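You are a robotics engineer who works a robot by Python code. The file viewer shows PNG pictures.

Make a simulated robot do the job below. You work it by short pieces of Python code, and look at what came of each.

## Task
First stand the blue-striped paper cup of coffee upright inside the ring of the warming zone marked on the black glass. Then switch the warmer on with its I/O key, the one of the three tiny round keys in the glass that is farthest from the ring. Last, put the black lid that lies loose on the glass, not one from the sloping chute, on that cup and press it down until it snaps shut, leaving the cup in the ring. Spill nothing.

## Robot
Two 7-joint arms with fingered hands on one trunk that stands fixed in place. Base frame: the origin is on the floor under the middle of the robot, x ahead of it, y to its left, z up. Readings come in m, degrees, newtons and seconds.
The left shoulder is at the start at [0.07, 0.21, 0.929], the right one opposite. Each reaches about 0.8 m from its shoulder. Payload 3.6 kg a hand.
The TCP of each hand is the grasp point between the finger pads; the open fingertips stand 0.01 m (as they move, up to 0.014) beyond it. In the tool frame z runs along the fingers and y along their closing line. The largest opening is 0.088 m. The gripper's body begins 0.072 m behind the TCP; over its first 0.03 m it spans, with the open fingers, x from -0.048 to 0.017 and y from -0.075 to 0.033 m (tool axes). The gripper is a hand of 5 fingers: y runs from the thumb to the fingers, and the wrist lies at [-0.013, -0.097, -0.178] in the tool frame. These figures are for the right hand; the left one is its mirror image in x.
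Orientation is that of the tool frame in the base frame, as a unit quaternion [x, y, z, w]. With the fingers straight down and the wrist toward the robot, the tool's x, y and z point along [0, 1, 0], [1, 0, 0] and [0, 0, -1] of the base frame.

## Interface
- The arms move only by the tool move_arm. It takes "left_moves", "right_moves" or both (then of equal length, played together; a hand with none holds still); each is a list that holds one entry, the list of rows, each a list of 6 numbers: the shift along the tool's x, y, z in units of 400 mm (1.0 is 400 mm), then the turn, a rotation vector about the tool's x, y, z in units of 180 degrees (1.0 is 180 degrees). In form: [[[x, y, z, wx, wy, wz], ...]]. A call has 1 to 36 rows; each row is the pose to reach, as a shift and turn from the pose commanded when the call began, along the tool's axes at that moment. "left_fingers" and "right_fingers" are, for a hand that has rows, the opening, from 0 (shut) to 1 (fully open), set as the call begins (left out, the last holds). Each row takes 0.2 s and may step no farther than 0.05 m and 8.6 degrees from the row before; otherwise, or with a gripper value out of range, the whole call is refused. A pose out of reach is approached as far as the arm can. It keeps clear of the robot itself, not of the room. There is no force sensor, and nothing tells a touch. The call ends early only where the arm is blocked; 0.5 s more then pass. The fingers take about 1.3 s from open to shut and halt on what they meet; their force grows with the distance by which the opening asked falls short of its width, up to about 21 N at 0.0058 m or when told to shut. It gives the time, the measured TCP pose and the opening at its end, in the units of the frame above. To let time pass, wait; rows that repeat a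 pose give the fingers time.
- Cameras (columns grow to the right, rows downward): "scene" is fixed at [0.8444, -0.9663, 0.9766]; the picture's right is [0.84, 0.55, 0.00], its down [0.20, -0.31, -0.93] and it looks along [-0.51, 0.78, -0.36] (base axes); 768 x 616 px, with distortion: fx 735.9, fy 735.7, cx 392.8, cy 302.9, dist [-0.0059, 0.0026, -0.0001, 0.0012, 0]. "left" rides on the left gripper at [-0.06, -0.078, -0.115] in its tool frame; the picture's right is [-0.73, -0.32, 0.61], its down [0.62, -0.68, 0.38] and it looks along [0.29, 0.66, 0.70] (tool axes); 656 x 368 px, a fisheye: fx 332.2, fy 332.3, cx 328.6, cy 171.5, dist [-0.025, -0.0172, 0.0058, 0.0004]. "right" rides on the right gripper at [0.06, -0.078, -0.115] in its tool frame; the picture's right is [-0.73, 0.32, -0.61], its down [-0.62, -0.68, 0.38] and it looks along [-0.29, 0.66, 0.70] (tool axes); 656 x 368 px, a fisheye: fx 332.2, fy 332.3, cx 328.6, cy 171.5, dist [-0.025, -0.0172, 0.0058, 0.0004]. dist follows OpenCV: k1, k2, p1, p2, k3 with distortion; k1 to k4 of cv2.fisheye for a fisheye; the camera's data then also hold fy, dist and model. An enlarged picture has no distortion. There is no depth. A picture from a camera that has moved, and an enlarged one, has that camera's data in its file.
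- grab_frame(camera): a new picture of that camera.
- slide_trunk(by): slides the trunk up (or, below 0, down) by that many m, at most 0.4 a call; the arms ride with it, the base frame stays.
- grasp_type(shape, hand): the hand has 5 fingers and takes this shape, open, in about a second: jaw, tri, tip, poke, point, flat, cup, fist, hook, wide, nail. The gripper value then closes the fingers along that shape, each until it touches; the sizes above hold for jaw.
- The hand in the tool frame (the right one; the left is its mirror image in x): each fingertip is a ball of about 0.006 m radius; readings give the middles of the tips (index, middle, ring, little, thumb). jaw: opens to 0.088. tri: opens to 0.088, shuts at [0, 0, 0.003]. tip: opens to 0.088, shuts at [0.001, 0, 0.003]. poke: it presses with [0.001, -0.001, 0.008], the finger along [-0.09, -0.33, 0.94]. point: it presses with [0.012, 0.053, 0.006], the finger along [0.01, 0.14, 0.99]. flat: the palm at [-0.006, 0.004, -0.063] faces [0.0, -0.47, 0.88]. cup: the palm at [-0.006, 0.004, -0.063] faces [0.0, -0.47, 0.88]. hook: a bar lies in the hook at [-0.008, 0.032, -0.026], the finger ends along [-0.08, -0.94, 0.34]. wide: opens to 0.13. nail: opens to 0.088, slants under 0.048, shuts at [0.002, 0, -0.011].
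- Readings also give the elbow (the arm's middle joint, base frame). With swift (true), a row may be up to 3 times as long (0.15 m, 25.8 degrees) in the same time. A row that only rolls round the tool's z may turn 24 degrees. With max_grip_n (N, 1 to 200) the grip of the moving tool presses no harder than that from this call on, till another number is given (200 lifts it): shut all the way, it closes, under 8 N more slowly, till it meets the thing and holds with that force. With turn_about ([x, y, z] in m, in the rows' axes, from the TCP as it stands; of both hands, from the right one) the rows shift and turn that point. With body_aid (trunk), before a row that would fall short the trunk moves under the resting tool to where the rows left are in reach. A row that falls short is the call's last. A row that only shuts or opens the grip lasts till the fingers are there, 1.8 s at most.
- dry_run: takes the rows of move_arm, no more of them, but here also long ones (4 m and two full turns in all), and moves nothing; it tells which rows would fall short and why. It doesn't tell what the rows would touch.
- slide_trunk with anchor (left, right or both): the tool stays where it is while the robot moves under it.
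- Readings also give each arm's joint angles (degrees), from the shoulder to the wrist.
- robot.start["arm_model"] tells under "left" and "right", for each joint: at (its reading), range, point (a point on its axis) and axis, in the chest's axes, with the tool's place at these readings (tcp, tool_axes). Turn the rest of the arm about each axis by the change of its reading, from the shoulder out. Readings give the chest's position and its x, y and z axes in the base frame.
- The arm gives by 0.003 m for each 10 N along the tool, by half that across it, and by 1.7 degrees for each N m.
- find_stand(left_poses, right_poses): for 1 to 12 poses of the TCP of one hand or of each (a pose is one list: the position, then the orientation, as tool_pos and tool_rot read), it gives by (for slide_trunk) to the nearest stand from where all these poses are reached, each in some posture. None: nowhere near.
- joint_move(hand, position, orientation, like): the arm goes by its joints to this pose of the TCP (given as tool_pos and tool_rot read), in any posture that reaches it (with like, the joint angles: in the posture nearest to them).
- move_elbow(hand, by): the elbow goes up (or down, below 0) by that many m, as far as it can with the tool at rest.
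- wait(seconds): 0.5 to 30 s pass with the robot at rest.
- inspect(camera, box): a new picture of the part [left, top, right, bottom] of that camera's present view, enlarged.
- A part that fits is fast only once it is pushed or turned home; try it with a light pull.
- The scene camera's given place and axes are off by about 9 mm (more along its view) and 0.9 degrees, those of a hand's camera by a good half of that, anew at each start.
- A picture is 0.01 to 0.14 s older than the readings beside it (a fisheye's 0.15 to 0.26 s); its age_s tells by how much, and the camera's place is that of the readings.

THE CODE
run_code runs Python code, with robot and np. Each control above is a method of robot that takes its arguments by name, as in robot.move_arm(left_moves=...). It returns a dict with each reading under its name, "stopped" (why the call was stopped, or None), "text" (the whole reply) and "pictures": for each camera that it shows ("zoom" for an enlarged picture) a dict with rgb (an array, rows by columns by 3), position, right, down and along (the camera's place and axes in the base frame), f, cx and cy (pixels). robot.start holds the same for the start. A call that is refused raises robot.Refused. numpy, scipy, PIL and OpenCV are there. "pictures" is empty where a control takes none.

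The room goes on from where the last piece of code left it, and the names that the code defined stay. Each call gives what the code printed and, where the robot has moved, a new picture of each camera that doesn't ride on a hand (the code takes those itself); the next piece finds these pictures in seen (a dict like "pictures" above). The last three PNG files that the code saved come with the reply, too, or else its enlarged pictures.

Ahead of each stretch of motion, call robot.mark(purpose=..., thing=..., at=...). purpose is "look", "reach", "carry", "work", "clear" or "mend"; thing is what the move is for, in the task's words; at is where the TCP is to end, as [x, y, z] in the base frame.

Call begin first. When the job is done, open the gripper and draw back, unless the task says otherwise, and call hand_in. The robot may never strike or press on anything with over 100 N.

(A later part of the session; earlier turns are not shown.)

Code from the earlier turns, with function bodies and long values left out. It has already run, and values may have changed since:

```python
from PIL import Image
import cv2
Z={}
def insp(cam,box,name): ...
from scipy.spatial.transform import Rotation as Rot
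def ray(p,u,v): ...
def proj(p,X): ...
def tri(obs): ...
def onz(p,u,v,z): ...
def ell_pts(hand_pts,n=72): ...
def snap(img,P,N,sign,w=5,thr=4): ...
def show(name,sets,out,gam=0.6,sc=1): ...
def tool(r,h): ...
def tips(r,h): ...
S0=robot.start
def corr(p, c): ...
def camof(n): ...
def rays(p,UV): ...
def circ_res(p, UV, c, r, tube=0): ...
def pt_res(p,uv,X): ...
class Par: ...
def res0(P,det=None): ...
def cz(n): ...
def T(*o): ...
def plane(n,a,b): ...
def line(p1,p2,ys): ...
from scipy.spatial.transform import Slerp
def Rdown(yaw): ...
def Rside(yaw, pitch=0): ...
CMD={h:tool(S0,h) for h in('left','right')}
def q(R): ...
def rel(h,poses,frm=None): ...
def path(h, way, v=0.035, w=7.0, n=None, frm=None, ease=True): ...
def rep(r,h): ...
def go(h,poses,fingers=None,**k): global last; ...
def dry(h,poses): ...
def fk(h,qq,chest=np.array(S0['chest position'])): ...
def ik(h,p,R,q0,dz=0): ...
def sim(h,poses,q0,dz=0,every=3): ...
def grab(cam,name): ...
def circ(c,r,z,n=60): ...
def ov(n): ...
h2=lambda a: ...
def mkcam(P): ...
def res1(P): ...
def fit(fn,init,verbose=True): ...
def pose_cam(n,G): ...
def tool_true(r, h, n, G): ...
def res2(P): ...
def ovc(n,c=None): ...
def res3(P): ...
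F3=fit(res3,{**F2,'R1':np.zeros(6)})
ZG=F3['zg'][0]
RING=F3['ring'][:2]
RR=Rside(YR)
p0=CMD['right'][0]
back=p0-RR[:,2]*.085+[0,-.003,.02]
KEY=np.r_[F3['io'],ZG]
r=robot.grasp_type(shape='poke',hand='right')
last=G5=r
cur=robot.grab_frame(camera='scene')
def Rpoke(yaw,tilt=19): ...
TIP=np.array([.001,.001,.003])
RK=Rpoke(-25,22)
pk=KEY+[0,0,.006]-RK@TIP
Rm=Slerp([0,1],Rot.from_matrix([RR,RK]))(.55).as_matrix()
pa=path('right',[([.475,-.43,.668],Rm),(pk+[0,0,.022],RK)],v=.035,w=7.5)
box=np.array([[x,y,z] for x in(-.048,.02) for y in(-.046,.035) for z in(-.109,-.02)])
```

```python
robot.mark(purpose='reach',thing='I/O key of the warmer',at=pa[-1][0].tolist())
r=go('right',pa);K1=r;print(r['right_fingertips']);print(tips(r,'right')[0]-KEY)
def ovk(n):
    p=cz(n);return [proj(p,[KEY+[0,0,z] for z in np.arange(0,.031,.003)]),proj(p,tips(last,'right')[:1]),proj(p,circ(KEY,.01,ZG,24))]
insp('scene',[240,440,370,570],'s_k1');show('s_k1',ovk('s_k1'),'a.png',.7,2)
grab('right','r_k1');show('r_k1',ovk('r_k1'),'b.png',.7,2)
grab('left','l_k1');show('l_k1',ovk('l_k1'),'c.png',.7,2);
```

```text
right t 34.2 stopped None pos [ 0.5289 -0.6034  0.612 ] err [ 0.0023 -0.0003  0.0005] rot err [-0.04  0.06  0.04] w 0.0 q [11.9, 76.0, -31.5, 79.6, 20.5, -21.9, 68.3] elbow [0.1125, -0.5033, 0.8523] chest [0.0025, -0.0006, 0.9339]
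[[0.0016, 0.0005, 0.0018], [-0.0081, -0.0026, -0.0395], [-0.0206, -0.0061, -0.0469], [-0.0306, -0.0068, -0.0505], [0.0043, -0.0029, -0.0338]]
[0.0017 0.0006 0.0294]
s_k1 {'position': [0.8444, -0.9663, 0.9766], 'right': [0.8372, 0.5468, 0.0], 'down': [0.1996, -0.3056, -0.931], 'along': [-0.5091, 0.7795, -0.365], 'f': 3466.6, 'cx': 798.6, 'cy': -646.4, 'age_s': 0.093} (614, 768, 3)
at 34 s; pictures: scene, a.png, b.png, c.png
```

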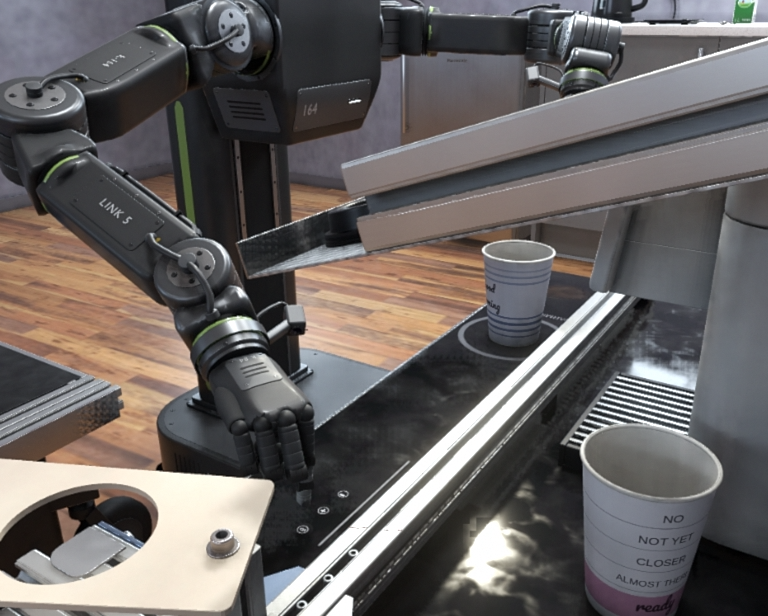

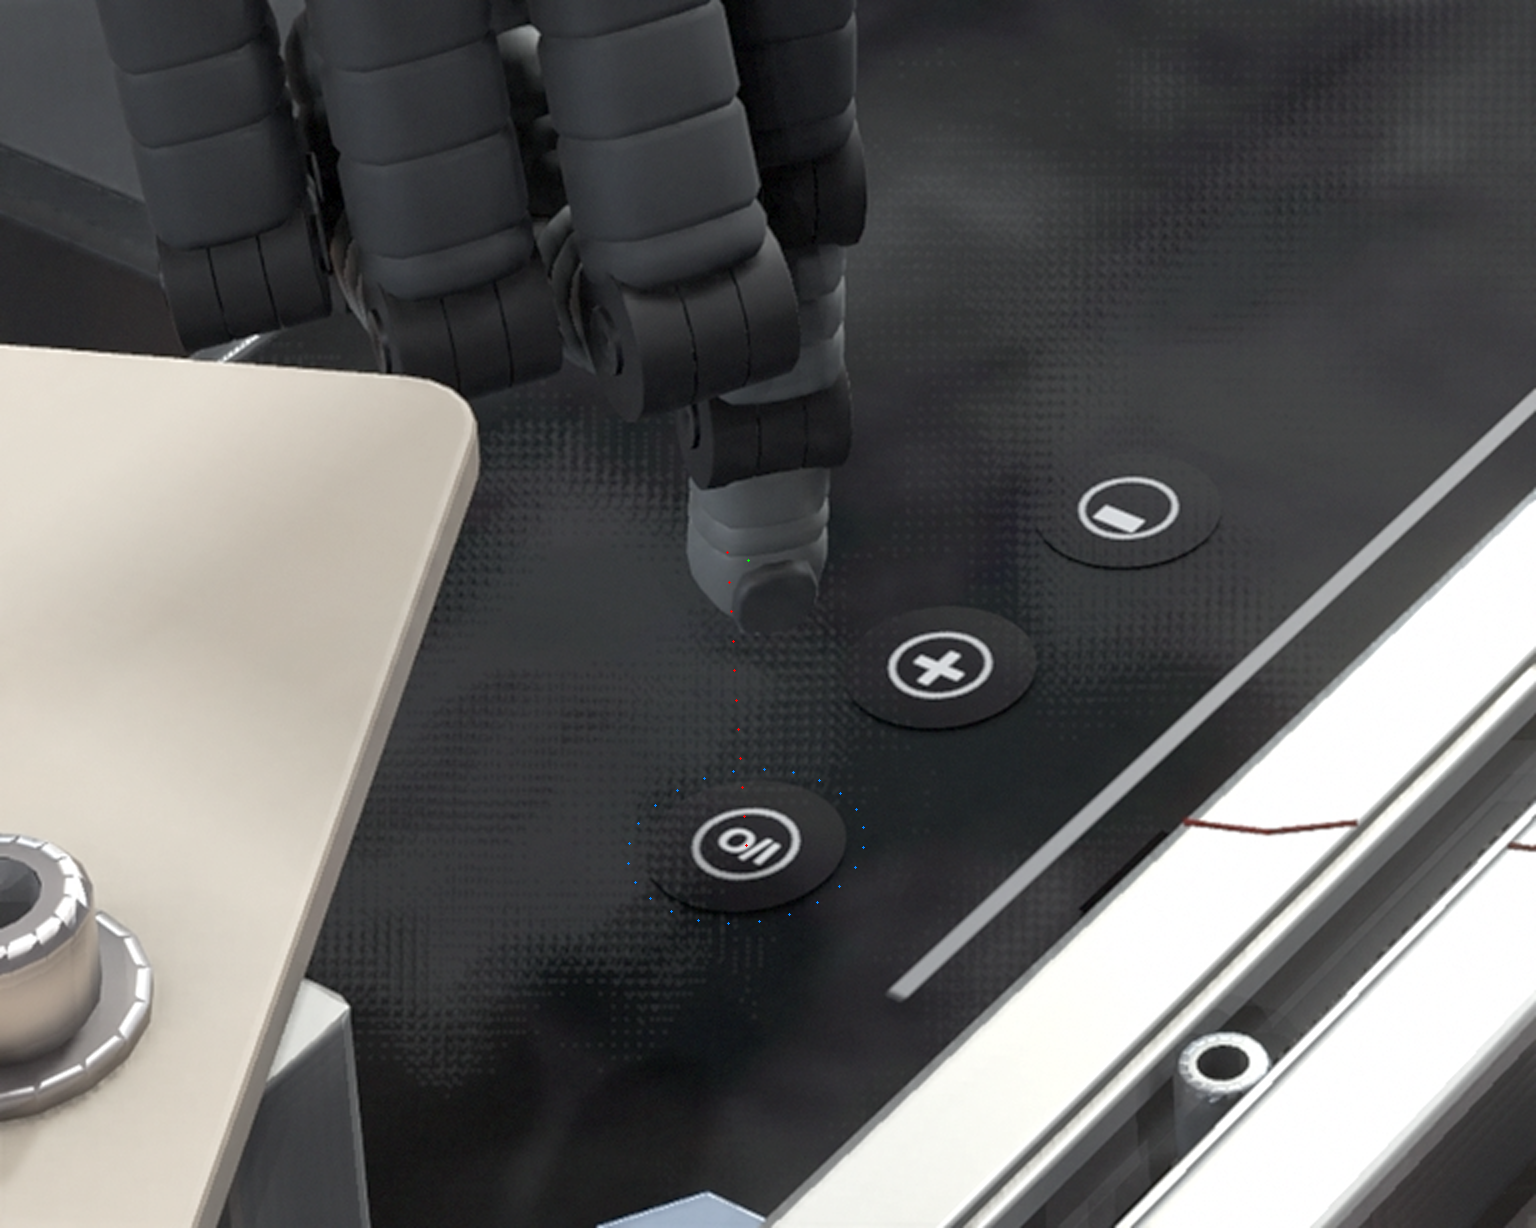

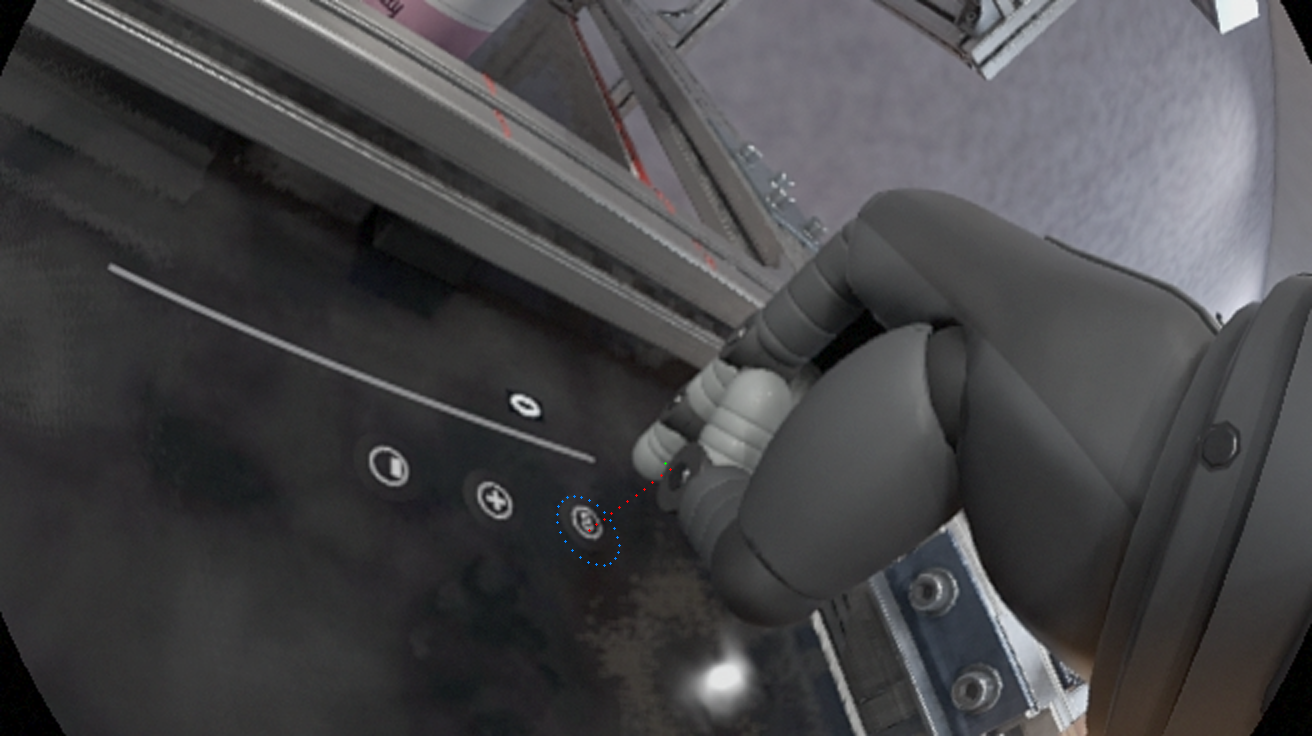

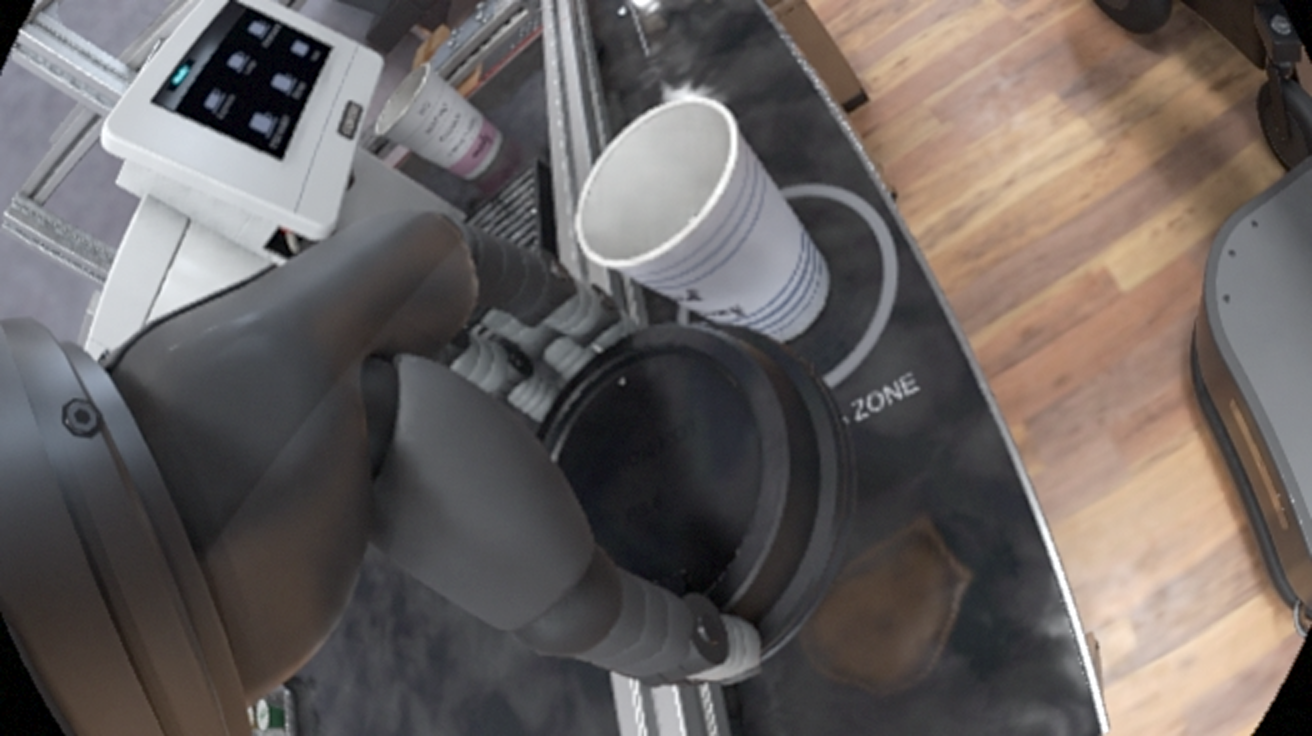

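```python
p0=CMD['right'][0];d=np.array([-.001,-.0012,0]);pp=p0+d+[0,0,-.0258]
robot.mark(purpose='work',thing='I/O key of the warmer',at=pp.tolist())
r=go('right',[(p0+d*f+[0,0,z],RK) for f,z in[(.6,-.009),(1,-.018),(1,-.023),(1,-.0258)]]);K2=r;print(r['right_fingertips']);print(tips(r,'right')[0]-KEY)
insp('scene',[240,440,370,570],'s_k2');show('s_k2',ovk('s_k2'),'a.png',.7,2)
grab('right','r_k2');show('r_k2',ovk('r_k2'),'b.png',.7,2);
```

```text
right t 35.6 stopped None pos [ 0.5276 -0.6037  0.5884] err [0.002  0.0006 0.0027] rot err [-0.04  0.06  0.04] w 0.0 q [10.1, 72.6, -30.1, 76.7, 16.6, -20.1, 69.3] elbow [0.1113, -0.4995, 0.8352] chest [0.0023, -0.0005, 0.934]
[[0.0016, 0.0005, 0.0018], [-0.0081, -0.0026, -0.0395], [-0.0206, -0.0061, -0.0469], [-0.0306, -0.0068, -0.0505], [0.0043, -0.0029, -0.0338]]
[0.0004 0.0003 0.0058]
s_k2 {'position': [0.8444, -0.9663, 0.9766], 'right': [0.8372, 0.5468, 0.0], 'down': [0.1996, -0.3056, -0.931], 'along': [-0.5091, 0.7795, -0.365], 'f': 3466.6, 'cx': 798.6, 'cy': -646.4, 'age_s': 0.097} (614, 768, 3)
at 36 s; pictures: scene, s_k2.png, a.png, b.png
```

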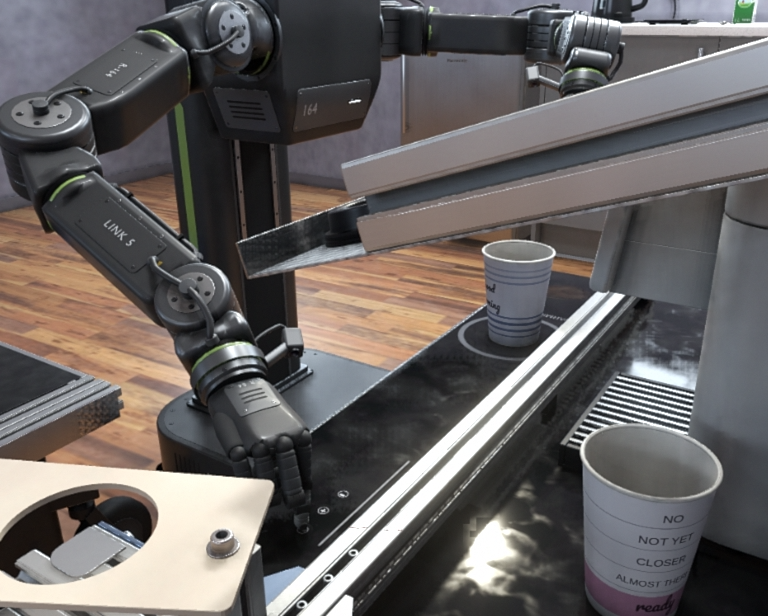

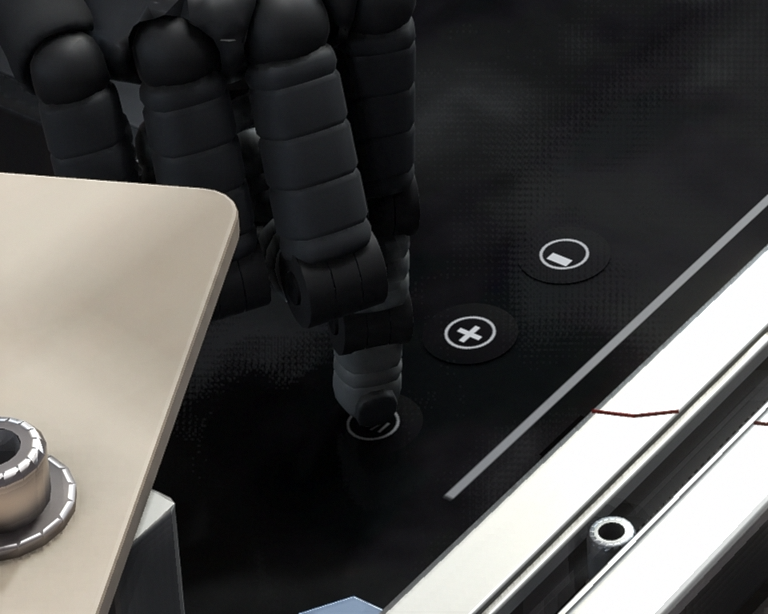

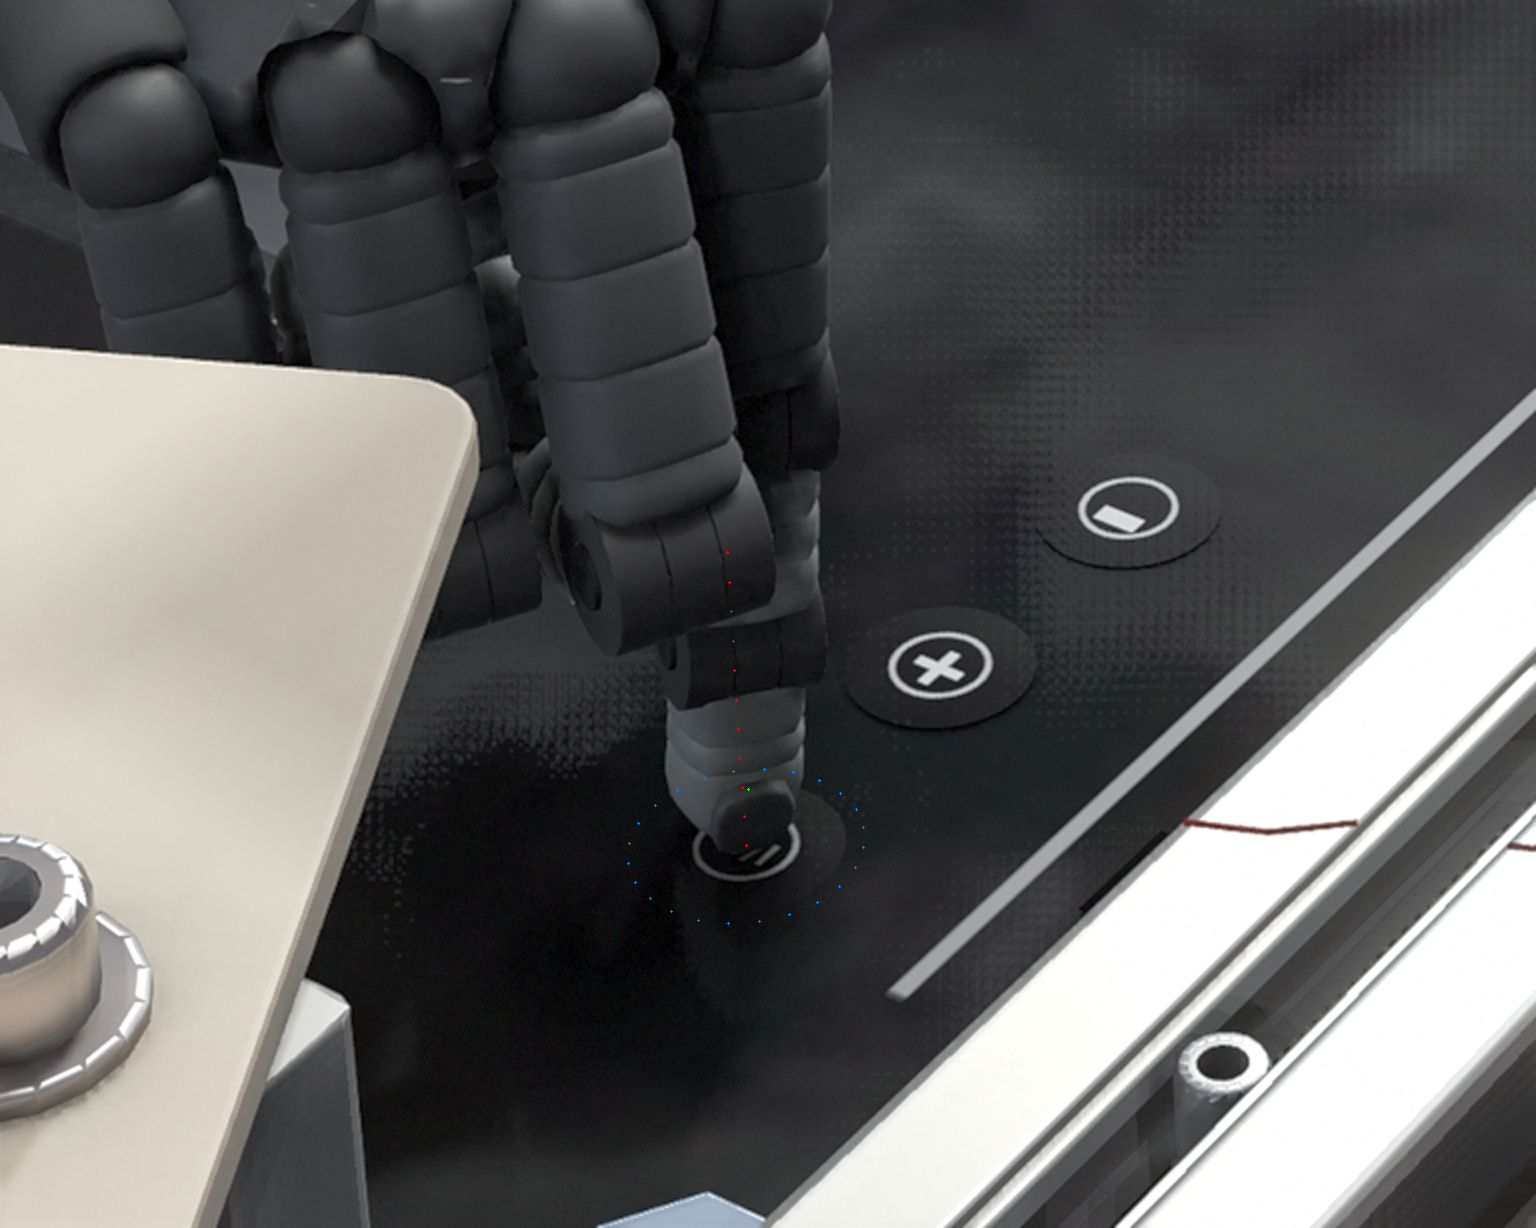

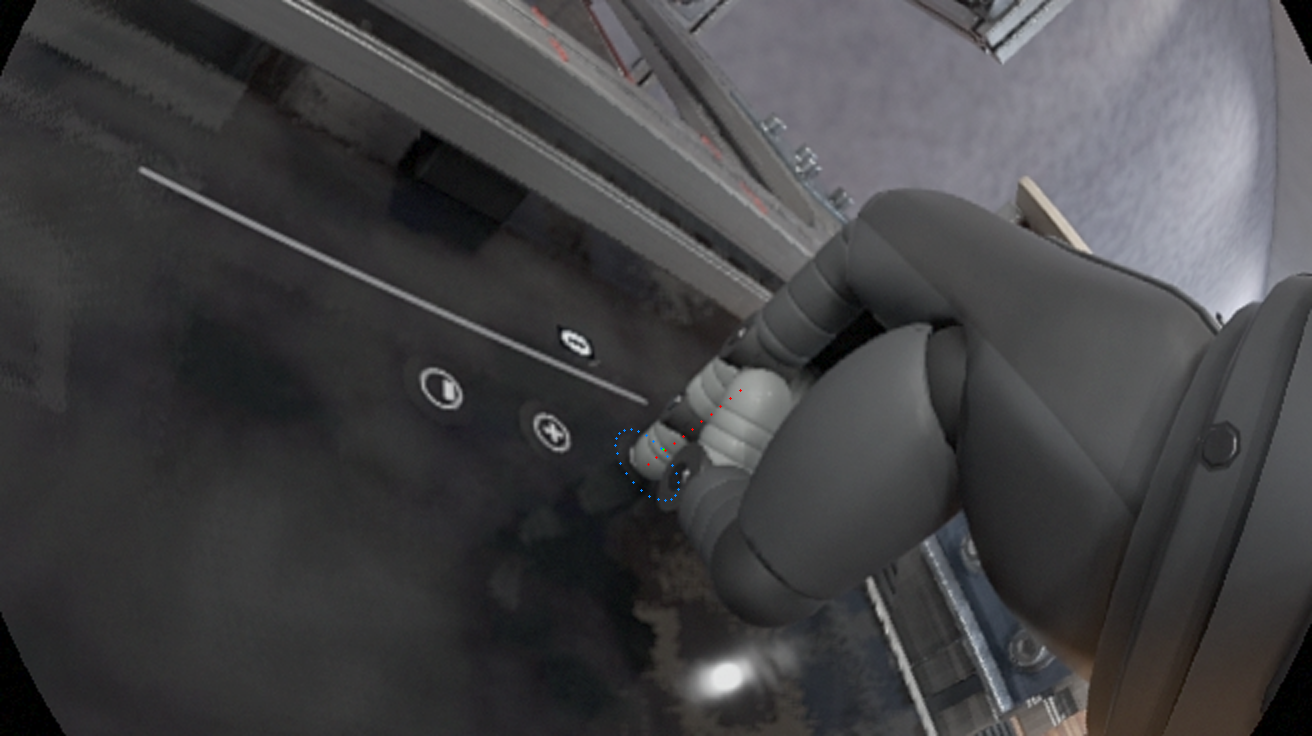

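```python
insp('right',[255,150,345,240],'r_disp');
```

```text
r_disp {'position': [0.4469, -0.4993, 0.6656], 'right': [-0.2393, -0.6894, 0.6836], 'down': [-0.7049, -0.3608, -0.6107], 'along': [0.6677, -0.6281, -0.3996], 'f': 2349.3, 'cx': 538.3, 'cy': 155.2, 'age_s': 0.171} (656, 656, 3)
at 36 s; pictures: r_disp.png
```

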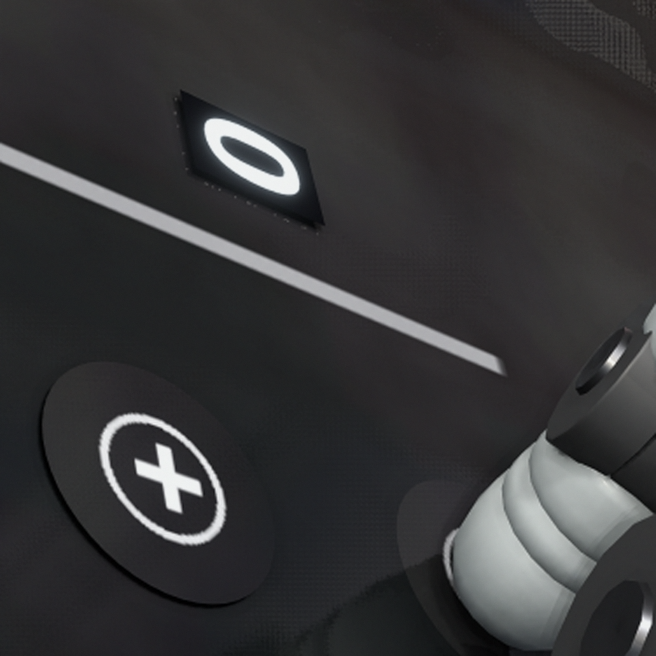

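```python
a=Z['s_k1']['rgb'][385:470,310:440];b=Z['s_k2']['rgb'][385:470,310:440]
im=np.hstack([a,b]);im=(255*(im/255.)**.55).astype(np.uint8)
Image.fromarray(cv2.resize(im,None,fx=6,fy=6,interpolation=cv2.INTER_CUBIC)).save('a.png')
for n in('s_k1','s_k2'):
    g=Z[n]['rgb'].astype(float).mean(2);print(n,g[432:446,372].round(0))
insp('right',[290,195,360,265],'r_tip');show('r_tip',[],'b.png',.6)
grab('right','r_k2b');show('r_k2b',[],'c.png',.8,2);
```

```text
s_k1 [ 16.  14.  14.   8.  41. 109. 135.  79.  19.   9.  11.  13.  11.  10.]
s_k2 [ 2.  0.  1.  1.  0.  8. 33. 41. 16.  0.  3.  2.  4.  3.]
r_tip {'position': [0.4469, -0.4993, 0.6656], 'right': [-0.2393, -0.6894, 0.6836], 'down': [-0.7049, -0.3608, -0.6107], 'along': [0.6677, -0.6281, -0.3996], 'f': 2447.2, 'cx': 355.2, 'cy': -115.5, 'age_s': 0.171} (656, 656, 3)
at 36 s; pictures: r_tip.png, b.png, c.png
```

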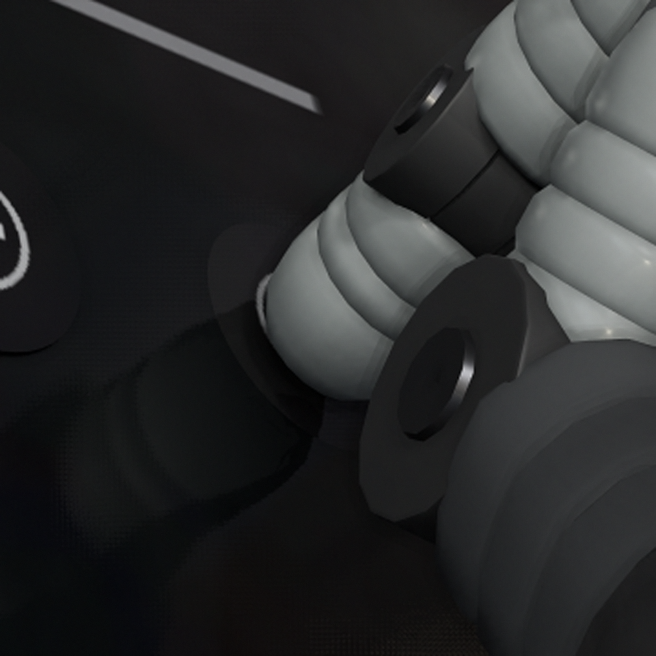

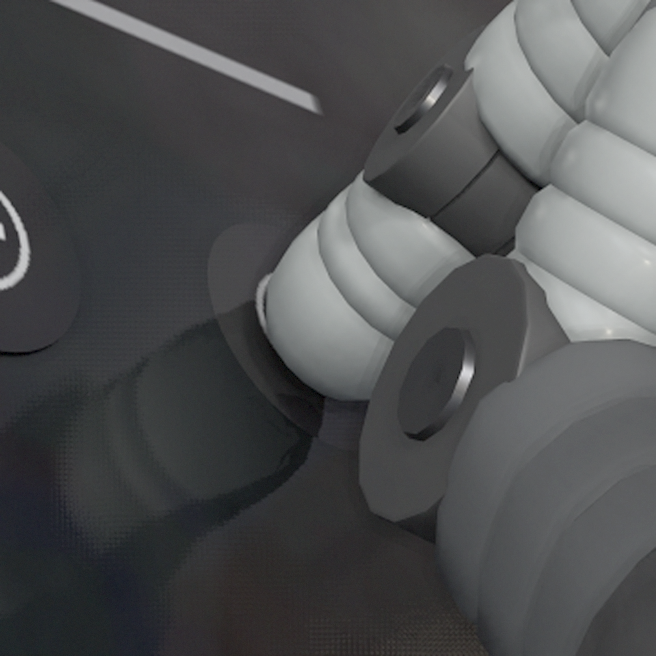

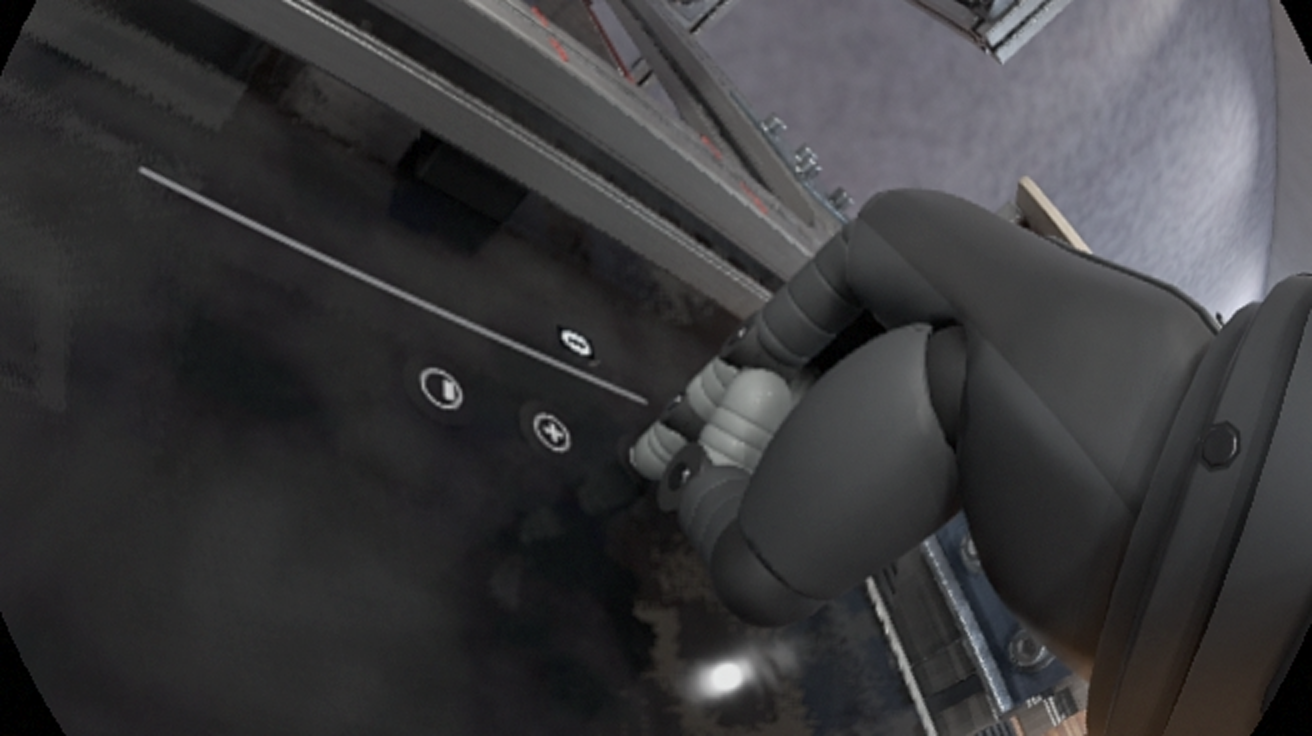

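```python
pp=CMD['right'][0]+[0,0,-.003]
robot.mark(purpose='work',thing='I/O key of the warmer',at=pp.tolist())
r=go('right',[(pp,RK)]);K3=r;print(r['right_fingertips']);print(tips(r,'right')[0]-KEY)
insp('scene',[240,440,370,570],'s_k3');print(Z['s_k3']['rgb'].astype(float).mean(2)[432:446,372].round(0))
insp('right',[255,150,345,240],'r_disp2')
grab('right','r_k3');show('r_k3',[],'b.png',.7,2);
```

```text
right t 36.5 stopped None pos [ 0.5276 -0.6037  0.5866] err [0.002  0.0006 0.0039] rot err [-0.   -0.05  0.12] w 0.0 q [10.3, 72.2, -30.1, 76.2, 16.4, -19.8, 69.1] elbow [0.112, -0.4967, 0.8339] chest [0.001, -0.0017, 0.9346]
[[0.0017, -0.0005, 0.0018], [-0.0081, -0.0026, -0.0395], [-0.0206, -0.0061, -0.0469], [-0.0306, -0.0068, -0.0505], [0.0043, -0.0029, -0.0338]]
[-0.0004  0.0008  0.0037]
s_k3 {'position': [0.8444, -0.9663, 0.9766], 'right': [0.8372, 0.5468, 0.0], 'down': [0.1996, -0.3056, -0.931], 'along': [-0.5091, 0.7795, -0.365], 'f': 3466.6, 'cx': 798.6, 'cy': -646.4, 'age_s': 0.084} (614, 768, 3)
[2. 1. 2. 1. 0. 1. 0. 1. 1. 1. 1. 1. 3. 1.]
r_disp2 {'position': [0.4465, -0.4992, 0.6644], 'right': [-0.2418, -0.6878, 0.6844], 'down': [-0.7039, -0.3612, -0.6116], 'along': [0.6679, -0.6296, -0.3968], 'f': 2349.3, 'cx': 538.3, 'cy': 155.2, 'age_s': 0.158} (656, 656, 3)
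at 36 s; pictures: scene, s_k3.png, r_disp2.png, b.png
```

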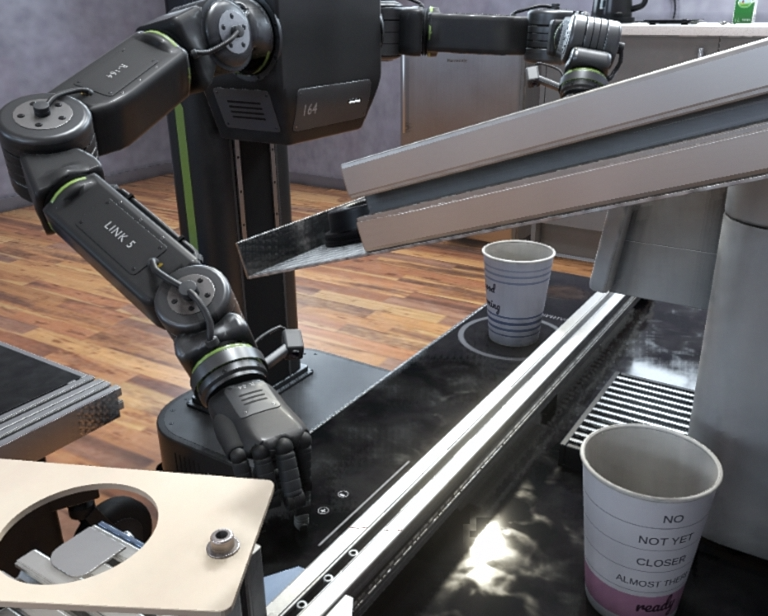

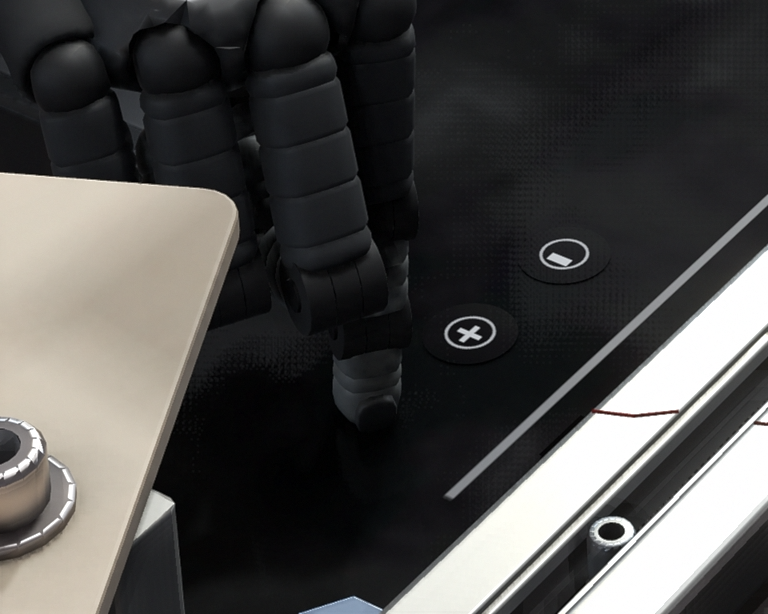

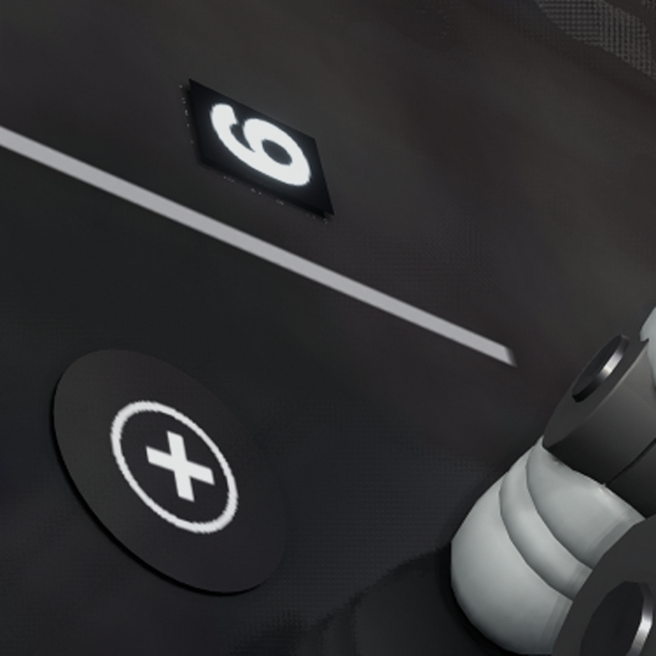

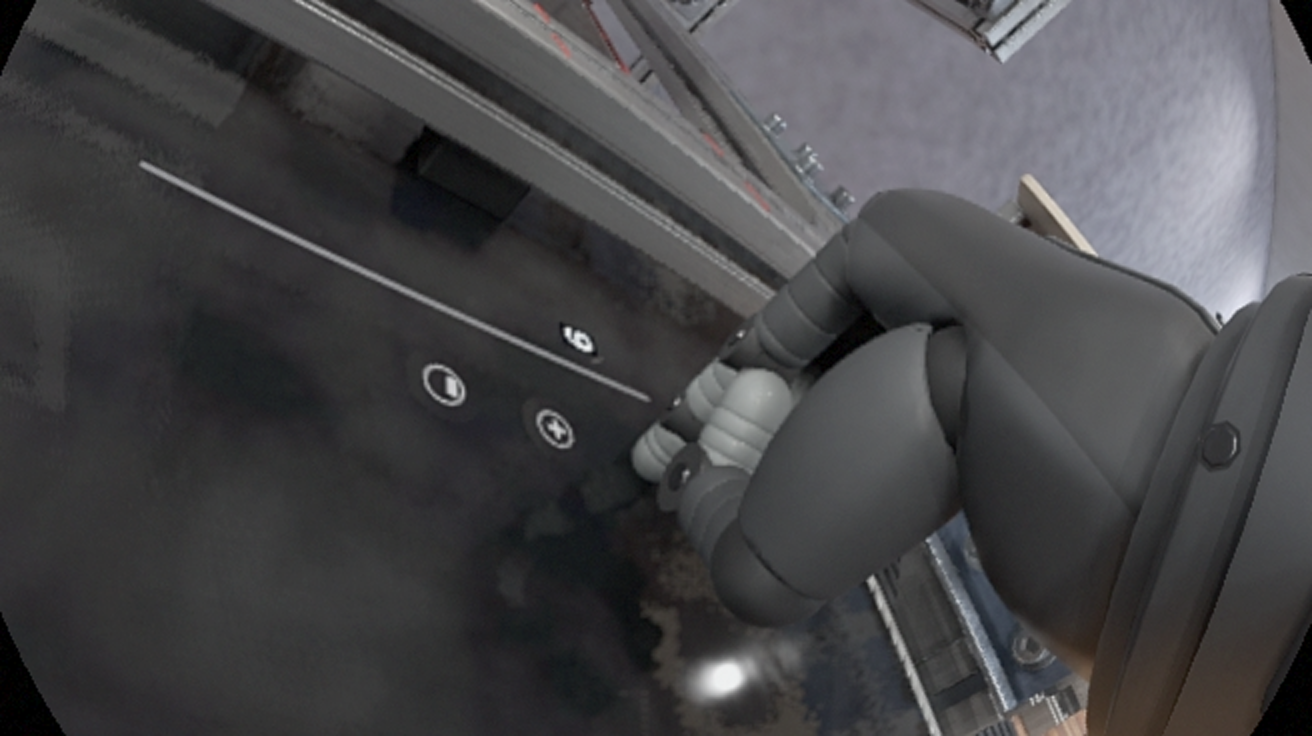

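```python
def fake_cam(h,p,R):
    s=1 if h=='right' else -1
    c=dict(Z['r_full' if h=='right' else 'l_full']);p0,R0=tool(S0,h)
    D=R@R0.T;c['position']=p+D@(c['position']-p0)
    for k in('right','down','along'): c[k]=D@c[k]
    return c
DISP=onz(cz('r_k3'),289,169,ZG);print(DISP)
for p,yaw,t in[((.41,-.47,.70),0,22),((.41,-.47,.70),20,22),((.41,-.47,.70),30,35),((.41,-.46,.72),20,10),((.40,-.45,.72),35,22),((.40,-.45,.72),45,30)]:
    c=fake_cam('right',np.array(p),Rpoke(yaw,t));print(p,yaw,t,c['position'],proj(c,[np.r_[RING,.70],np.r_[RING,.58],DISP]).round(0).tolist())
```

```text
[ 0.563  -0.5888  0.5811]
(0.41, -0.47, 0.7) 0 22 [ 0.294  -0.408   0.7773] [[85.0, -74.0], [37.0, 33.0], [342.0, 262.0]]
(0.41, -0.47, 0.7) 20 22 [ 0.2798 -0.4514  0.7773] [[171.0, -45.0], [118.0, 42.0], [370.0, 314.0]]
(0.41, -0.47, 0.7) 30 35 [ 0.2661 -0.4815  0.7492] [[180.0, 13.0], [124.0, 92.0], [370.0, 368.0]]
(0.41, -0.46, 0.72) 20 10 [ 0.2973 -0.4351  0.8197] [[188.0, -58.0], [142.0, 27.0], [377.0, 300.0]]
(0.4, -0.45, 0.72) 35 22 [ 0.2695 -0.4658  0.7973] [[230.0, 10.0], [177.0, 84.0], [382.0, 370.0]]
(0.4, -0.45, 0.72) 45 30 [ 0.2674 -0.495   0.7804] [[244.0, 57.0], [190.0, 126.0], [386.0, 415.0]]
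at 36 s; pictures: none, as the robot has not moved
```

```python
p0=CMD['right'][0];rest=np.array([.43,-.53,.70])
robot.mark(purpose='clear',thing='I/O key of the warmer',at=rest.tolist())
r=go('right',path('right',[(p0+[-.002,.001,.035],RK),(rest,RK)],v=.035));K4=r
grab('right','r_k4');show('r_k4',[],'a.png',.7,2)
u,v=proj(cz('r_k4'),DISP)[0];insp('right',[int(u-40),int(v-30),int(u+40),int(v+50)],'r_disp3')
insp('left',[240,110,470,368],'l_lid7');show('l_lid7',[],'b.png',.5,2);print(r['left_fingertips'],r['left_tool_pos'],r['left_tool_rot'])
```

```text
right t 38.7 stopped None pos [ 0.4304 -0.5285  0.7022] err [0.0004 0.0015 0.0022] rot err [-0.07 -0.12 -0.05] w 0.0 q [11.9, 112.2, -51.3, 119.4, -4.6, -34.5, 122.9] elbow [0.0681, -0.5029, 1.0324] chest [0.0013, -0.0022, 0.9345]
r_disp3 {'position': [0.3521, -0.4235, 0.7796], 'right': [-0.2445, -0.6866, 0.6847], 'down': [-0.7042, -0.3597, -0.6121], 'along': [0.6666, -0.6318, -0.3956], 'f': 2447.2, 'cx': 875.1, 'cy': 17.9, 'age_s': 0.182} (656, 656, 3)
l_lid7 {'position': [0.4396, 0.0542, 0.8585], 'right': [-0.777, 0.1641, -0.6077], 'down': [0.4681, 0.7961, -0.3836], 'along': [0.4209, -0.5826, -0.6954], 'f': 694.3, 'cx': 252.3, 'cy': 139.4, 'age_s': 0.231} (656, 656, 3)
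[[-0.0049, 0.0446, 0.0037], [0.0089, 0.0456, 0.0029], [0.023, 0.0407, 0.001], [0.0363, 0.0405, -0.0117], [-0.0005, -0.0433, 0.0021]] [0.5115, -0.0098, 0.7452] [0.994, 0.106, 0.001, 0.0]
at 39 s; pictures: scene, r_disp3.png, l_lid7.png, b.png
```

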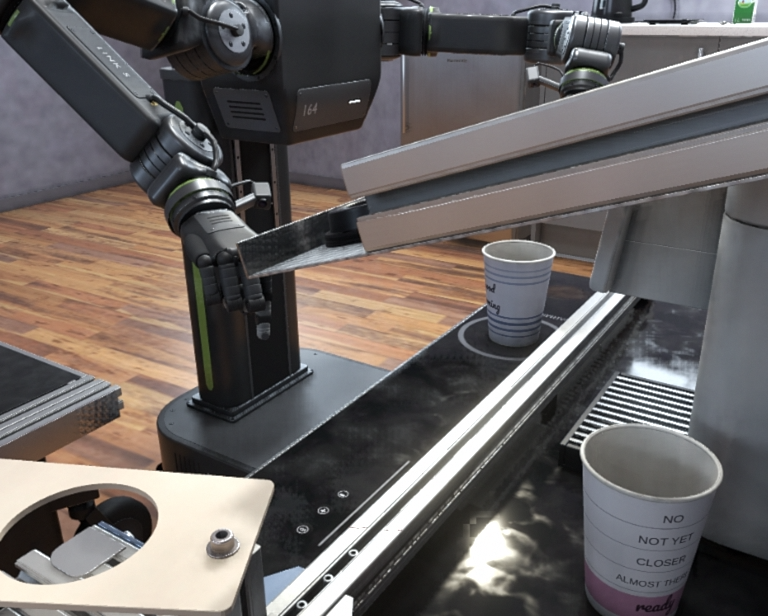

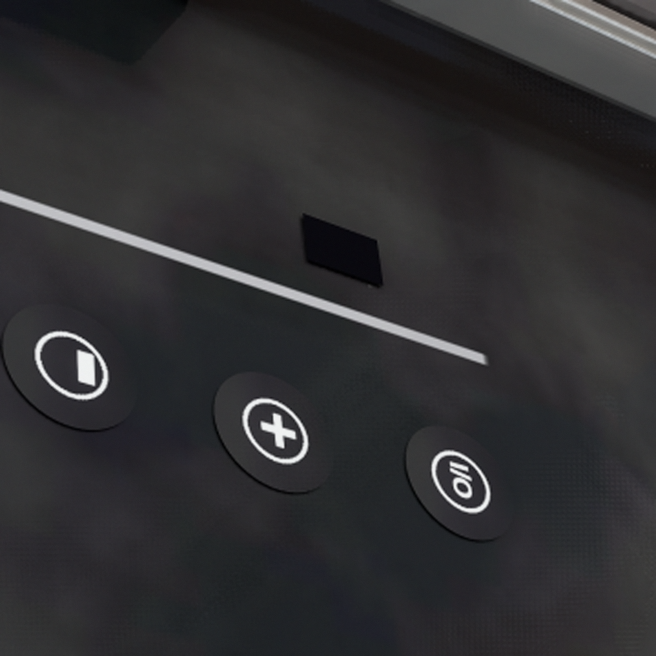

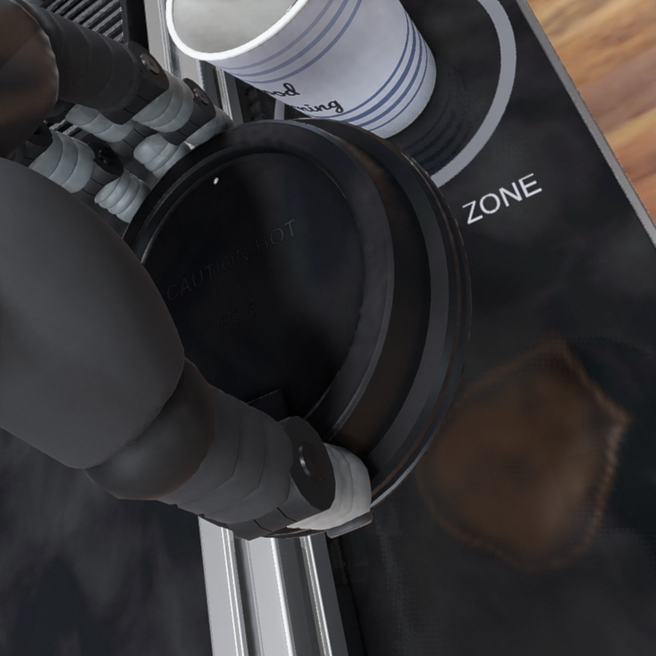

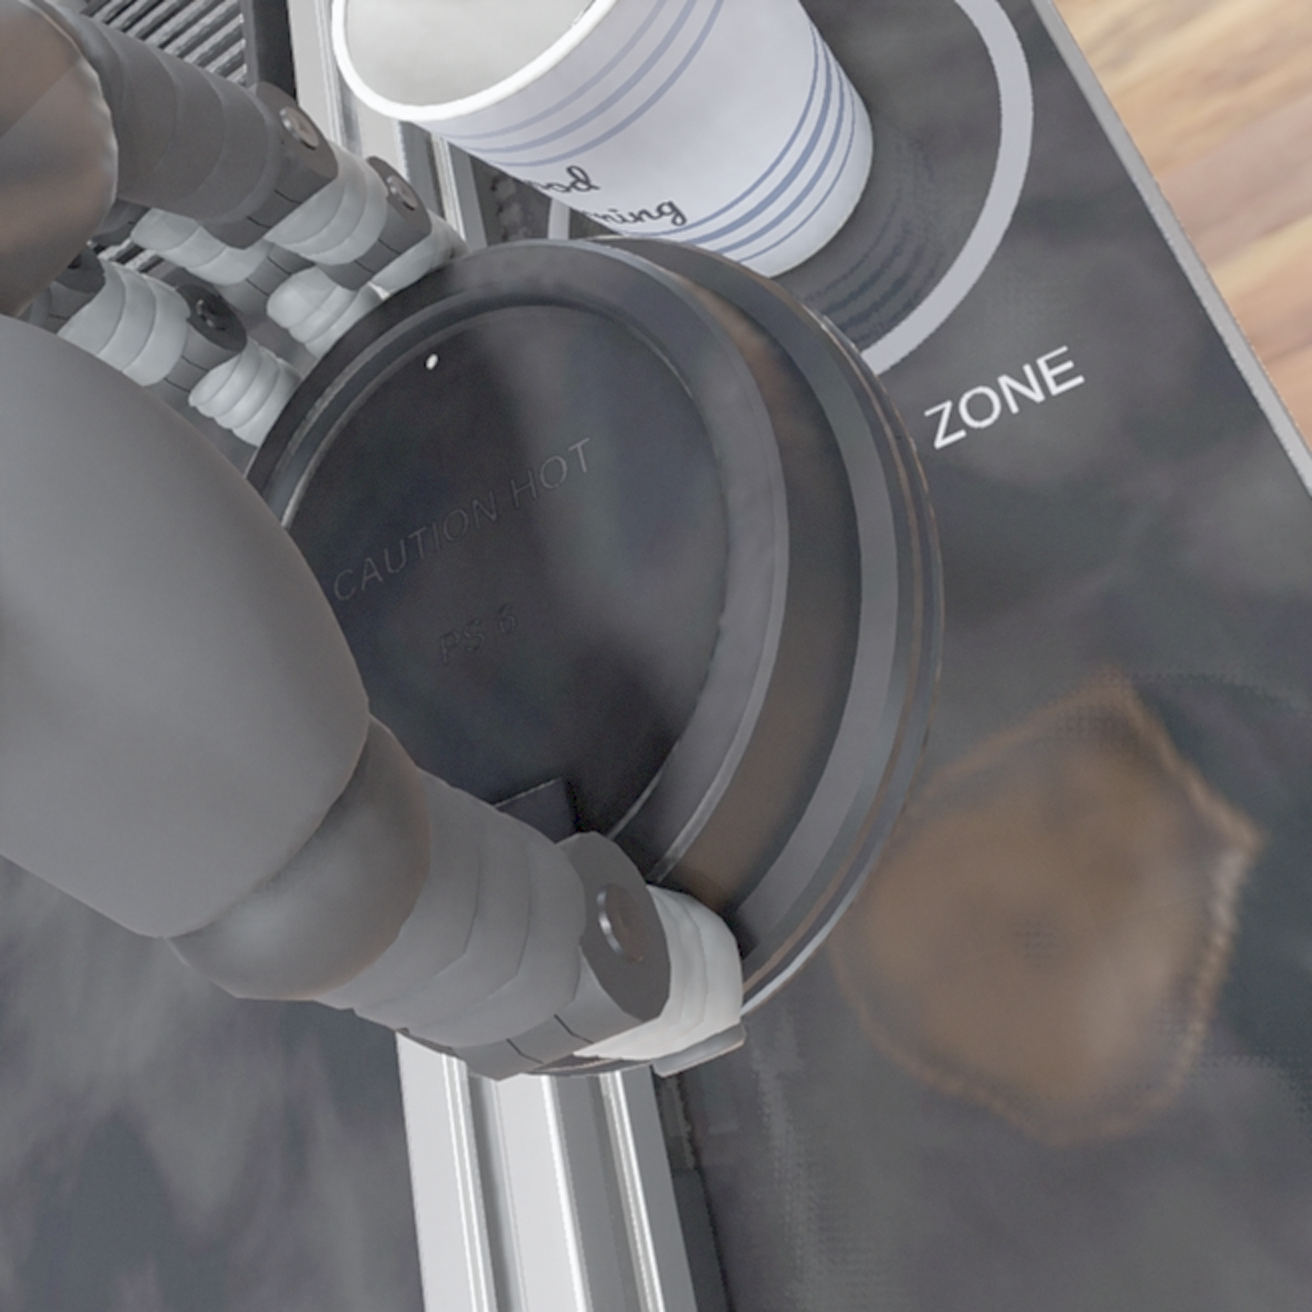

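```python
ims=[]
def disp():
    z=robot.inspect(camera='right',box=[int(u-40),int(v-30),int(u+40),int(v+50)])['pictures']['zoom']['rgb'];return z[170:330,260:420]
robot.mark(purpose='look',thing='display of the warmer',at=rest.tolist())
ims.append(Z['r_k4']['rgb'][int(v)-10:int(v)+10,int(u)-10:int(u)+10].repeat(8,0).repeat(8,1))
for i in range(3):
    r=robot.wait(seconds=.5);ims.append(disp());print(r['clock'],ims[-1].max())
Image.fromarray(np.hstack(ims)).save('a.png')
```

```text
39.2 246
39.7 196
40.2 246
at 40 s; pictures: scene, a.png
```

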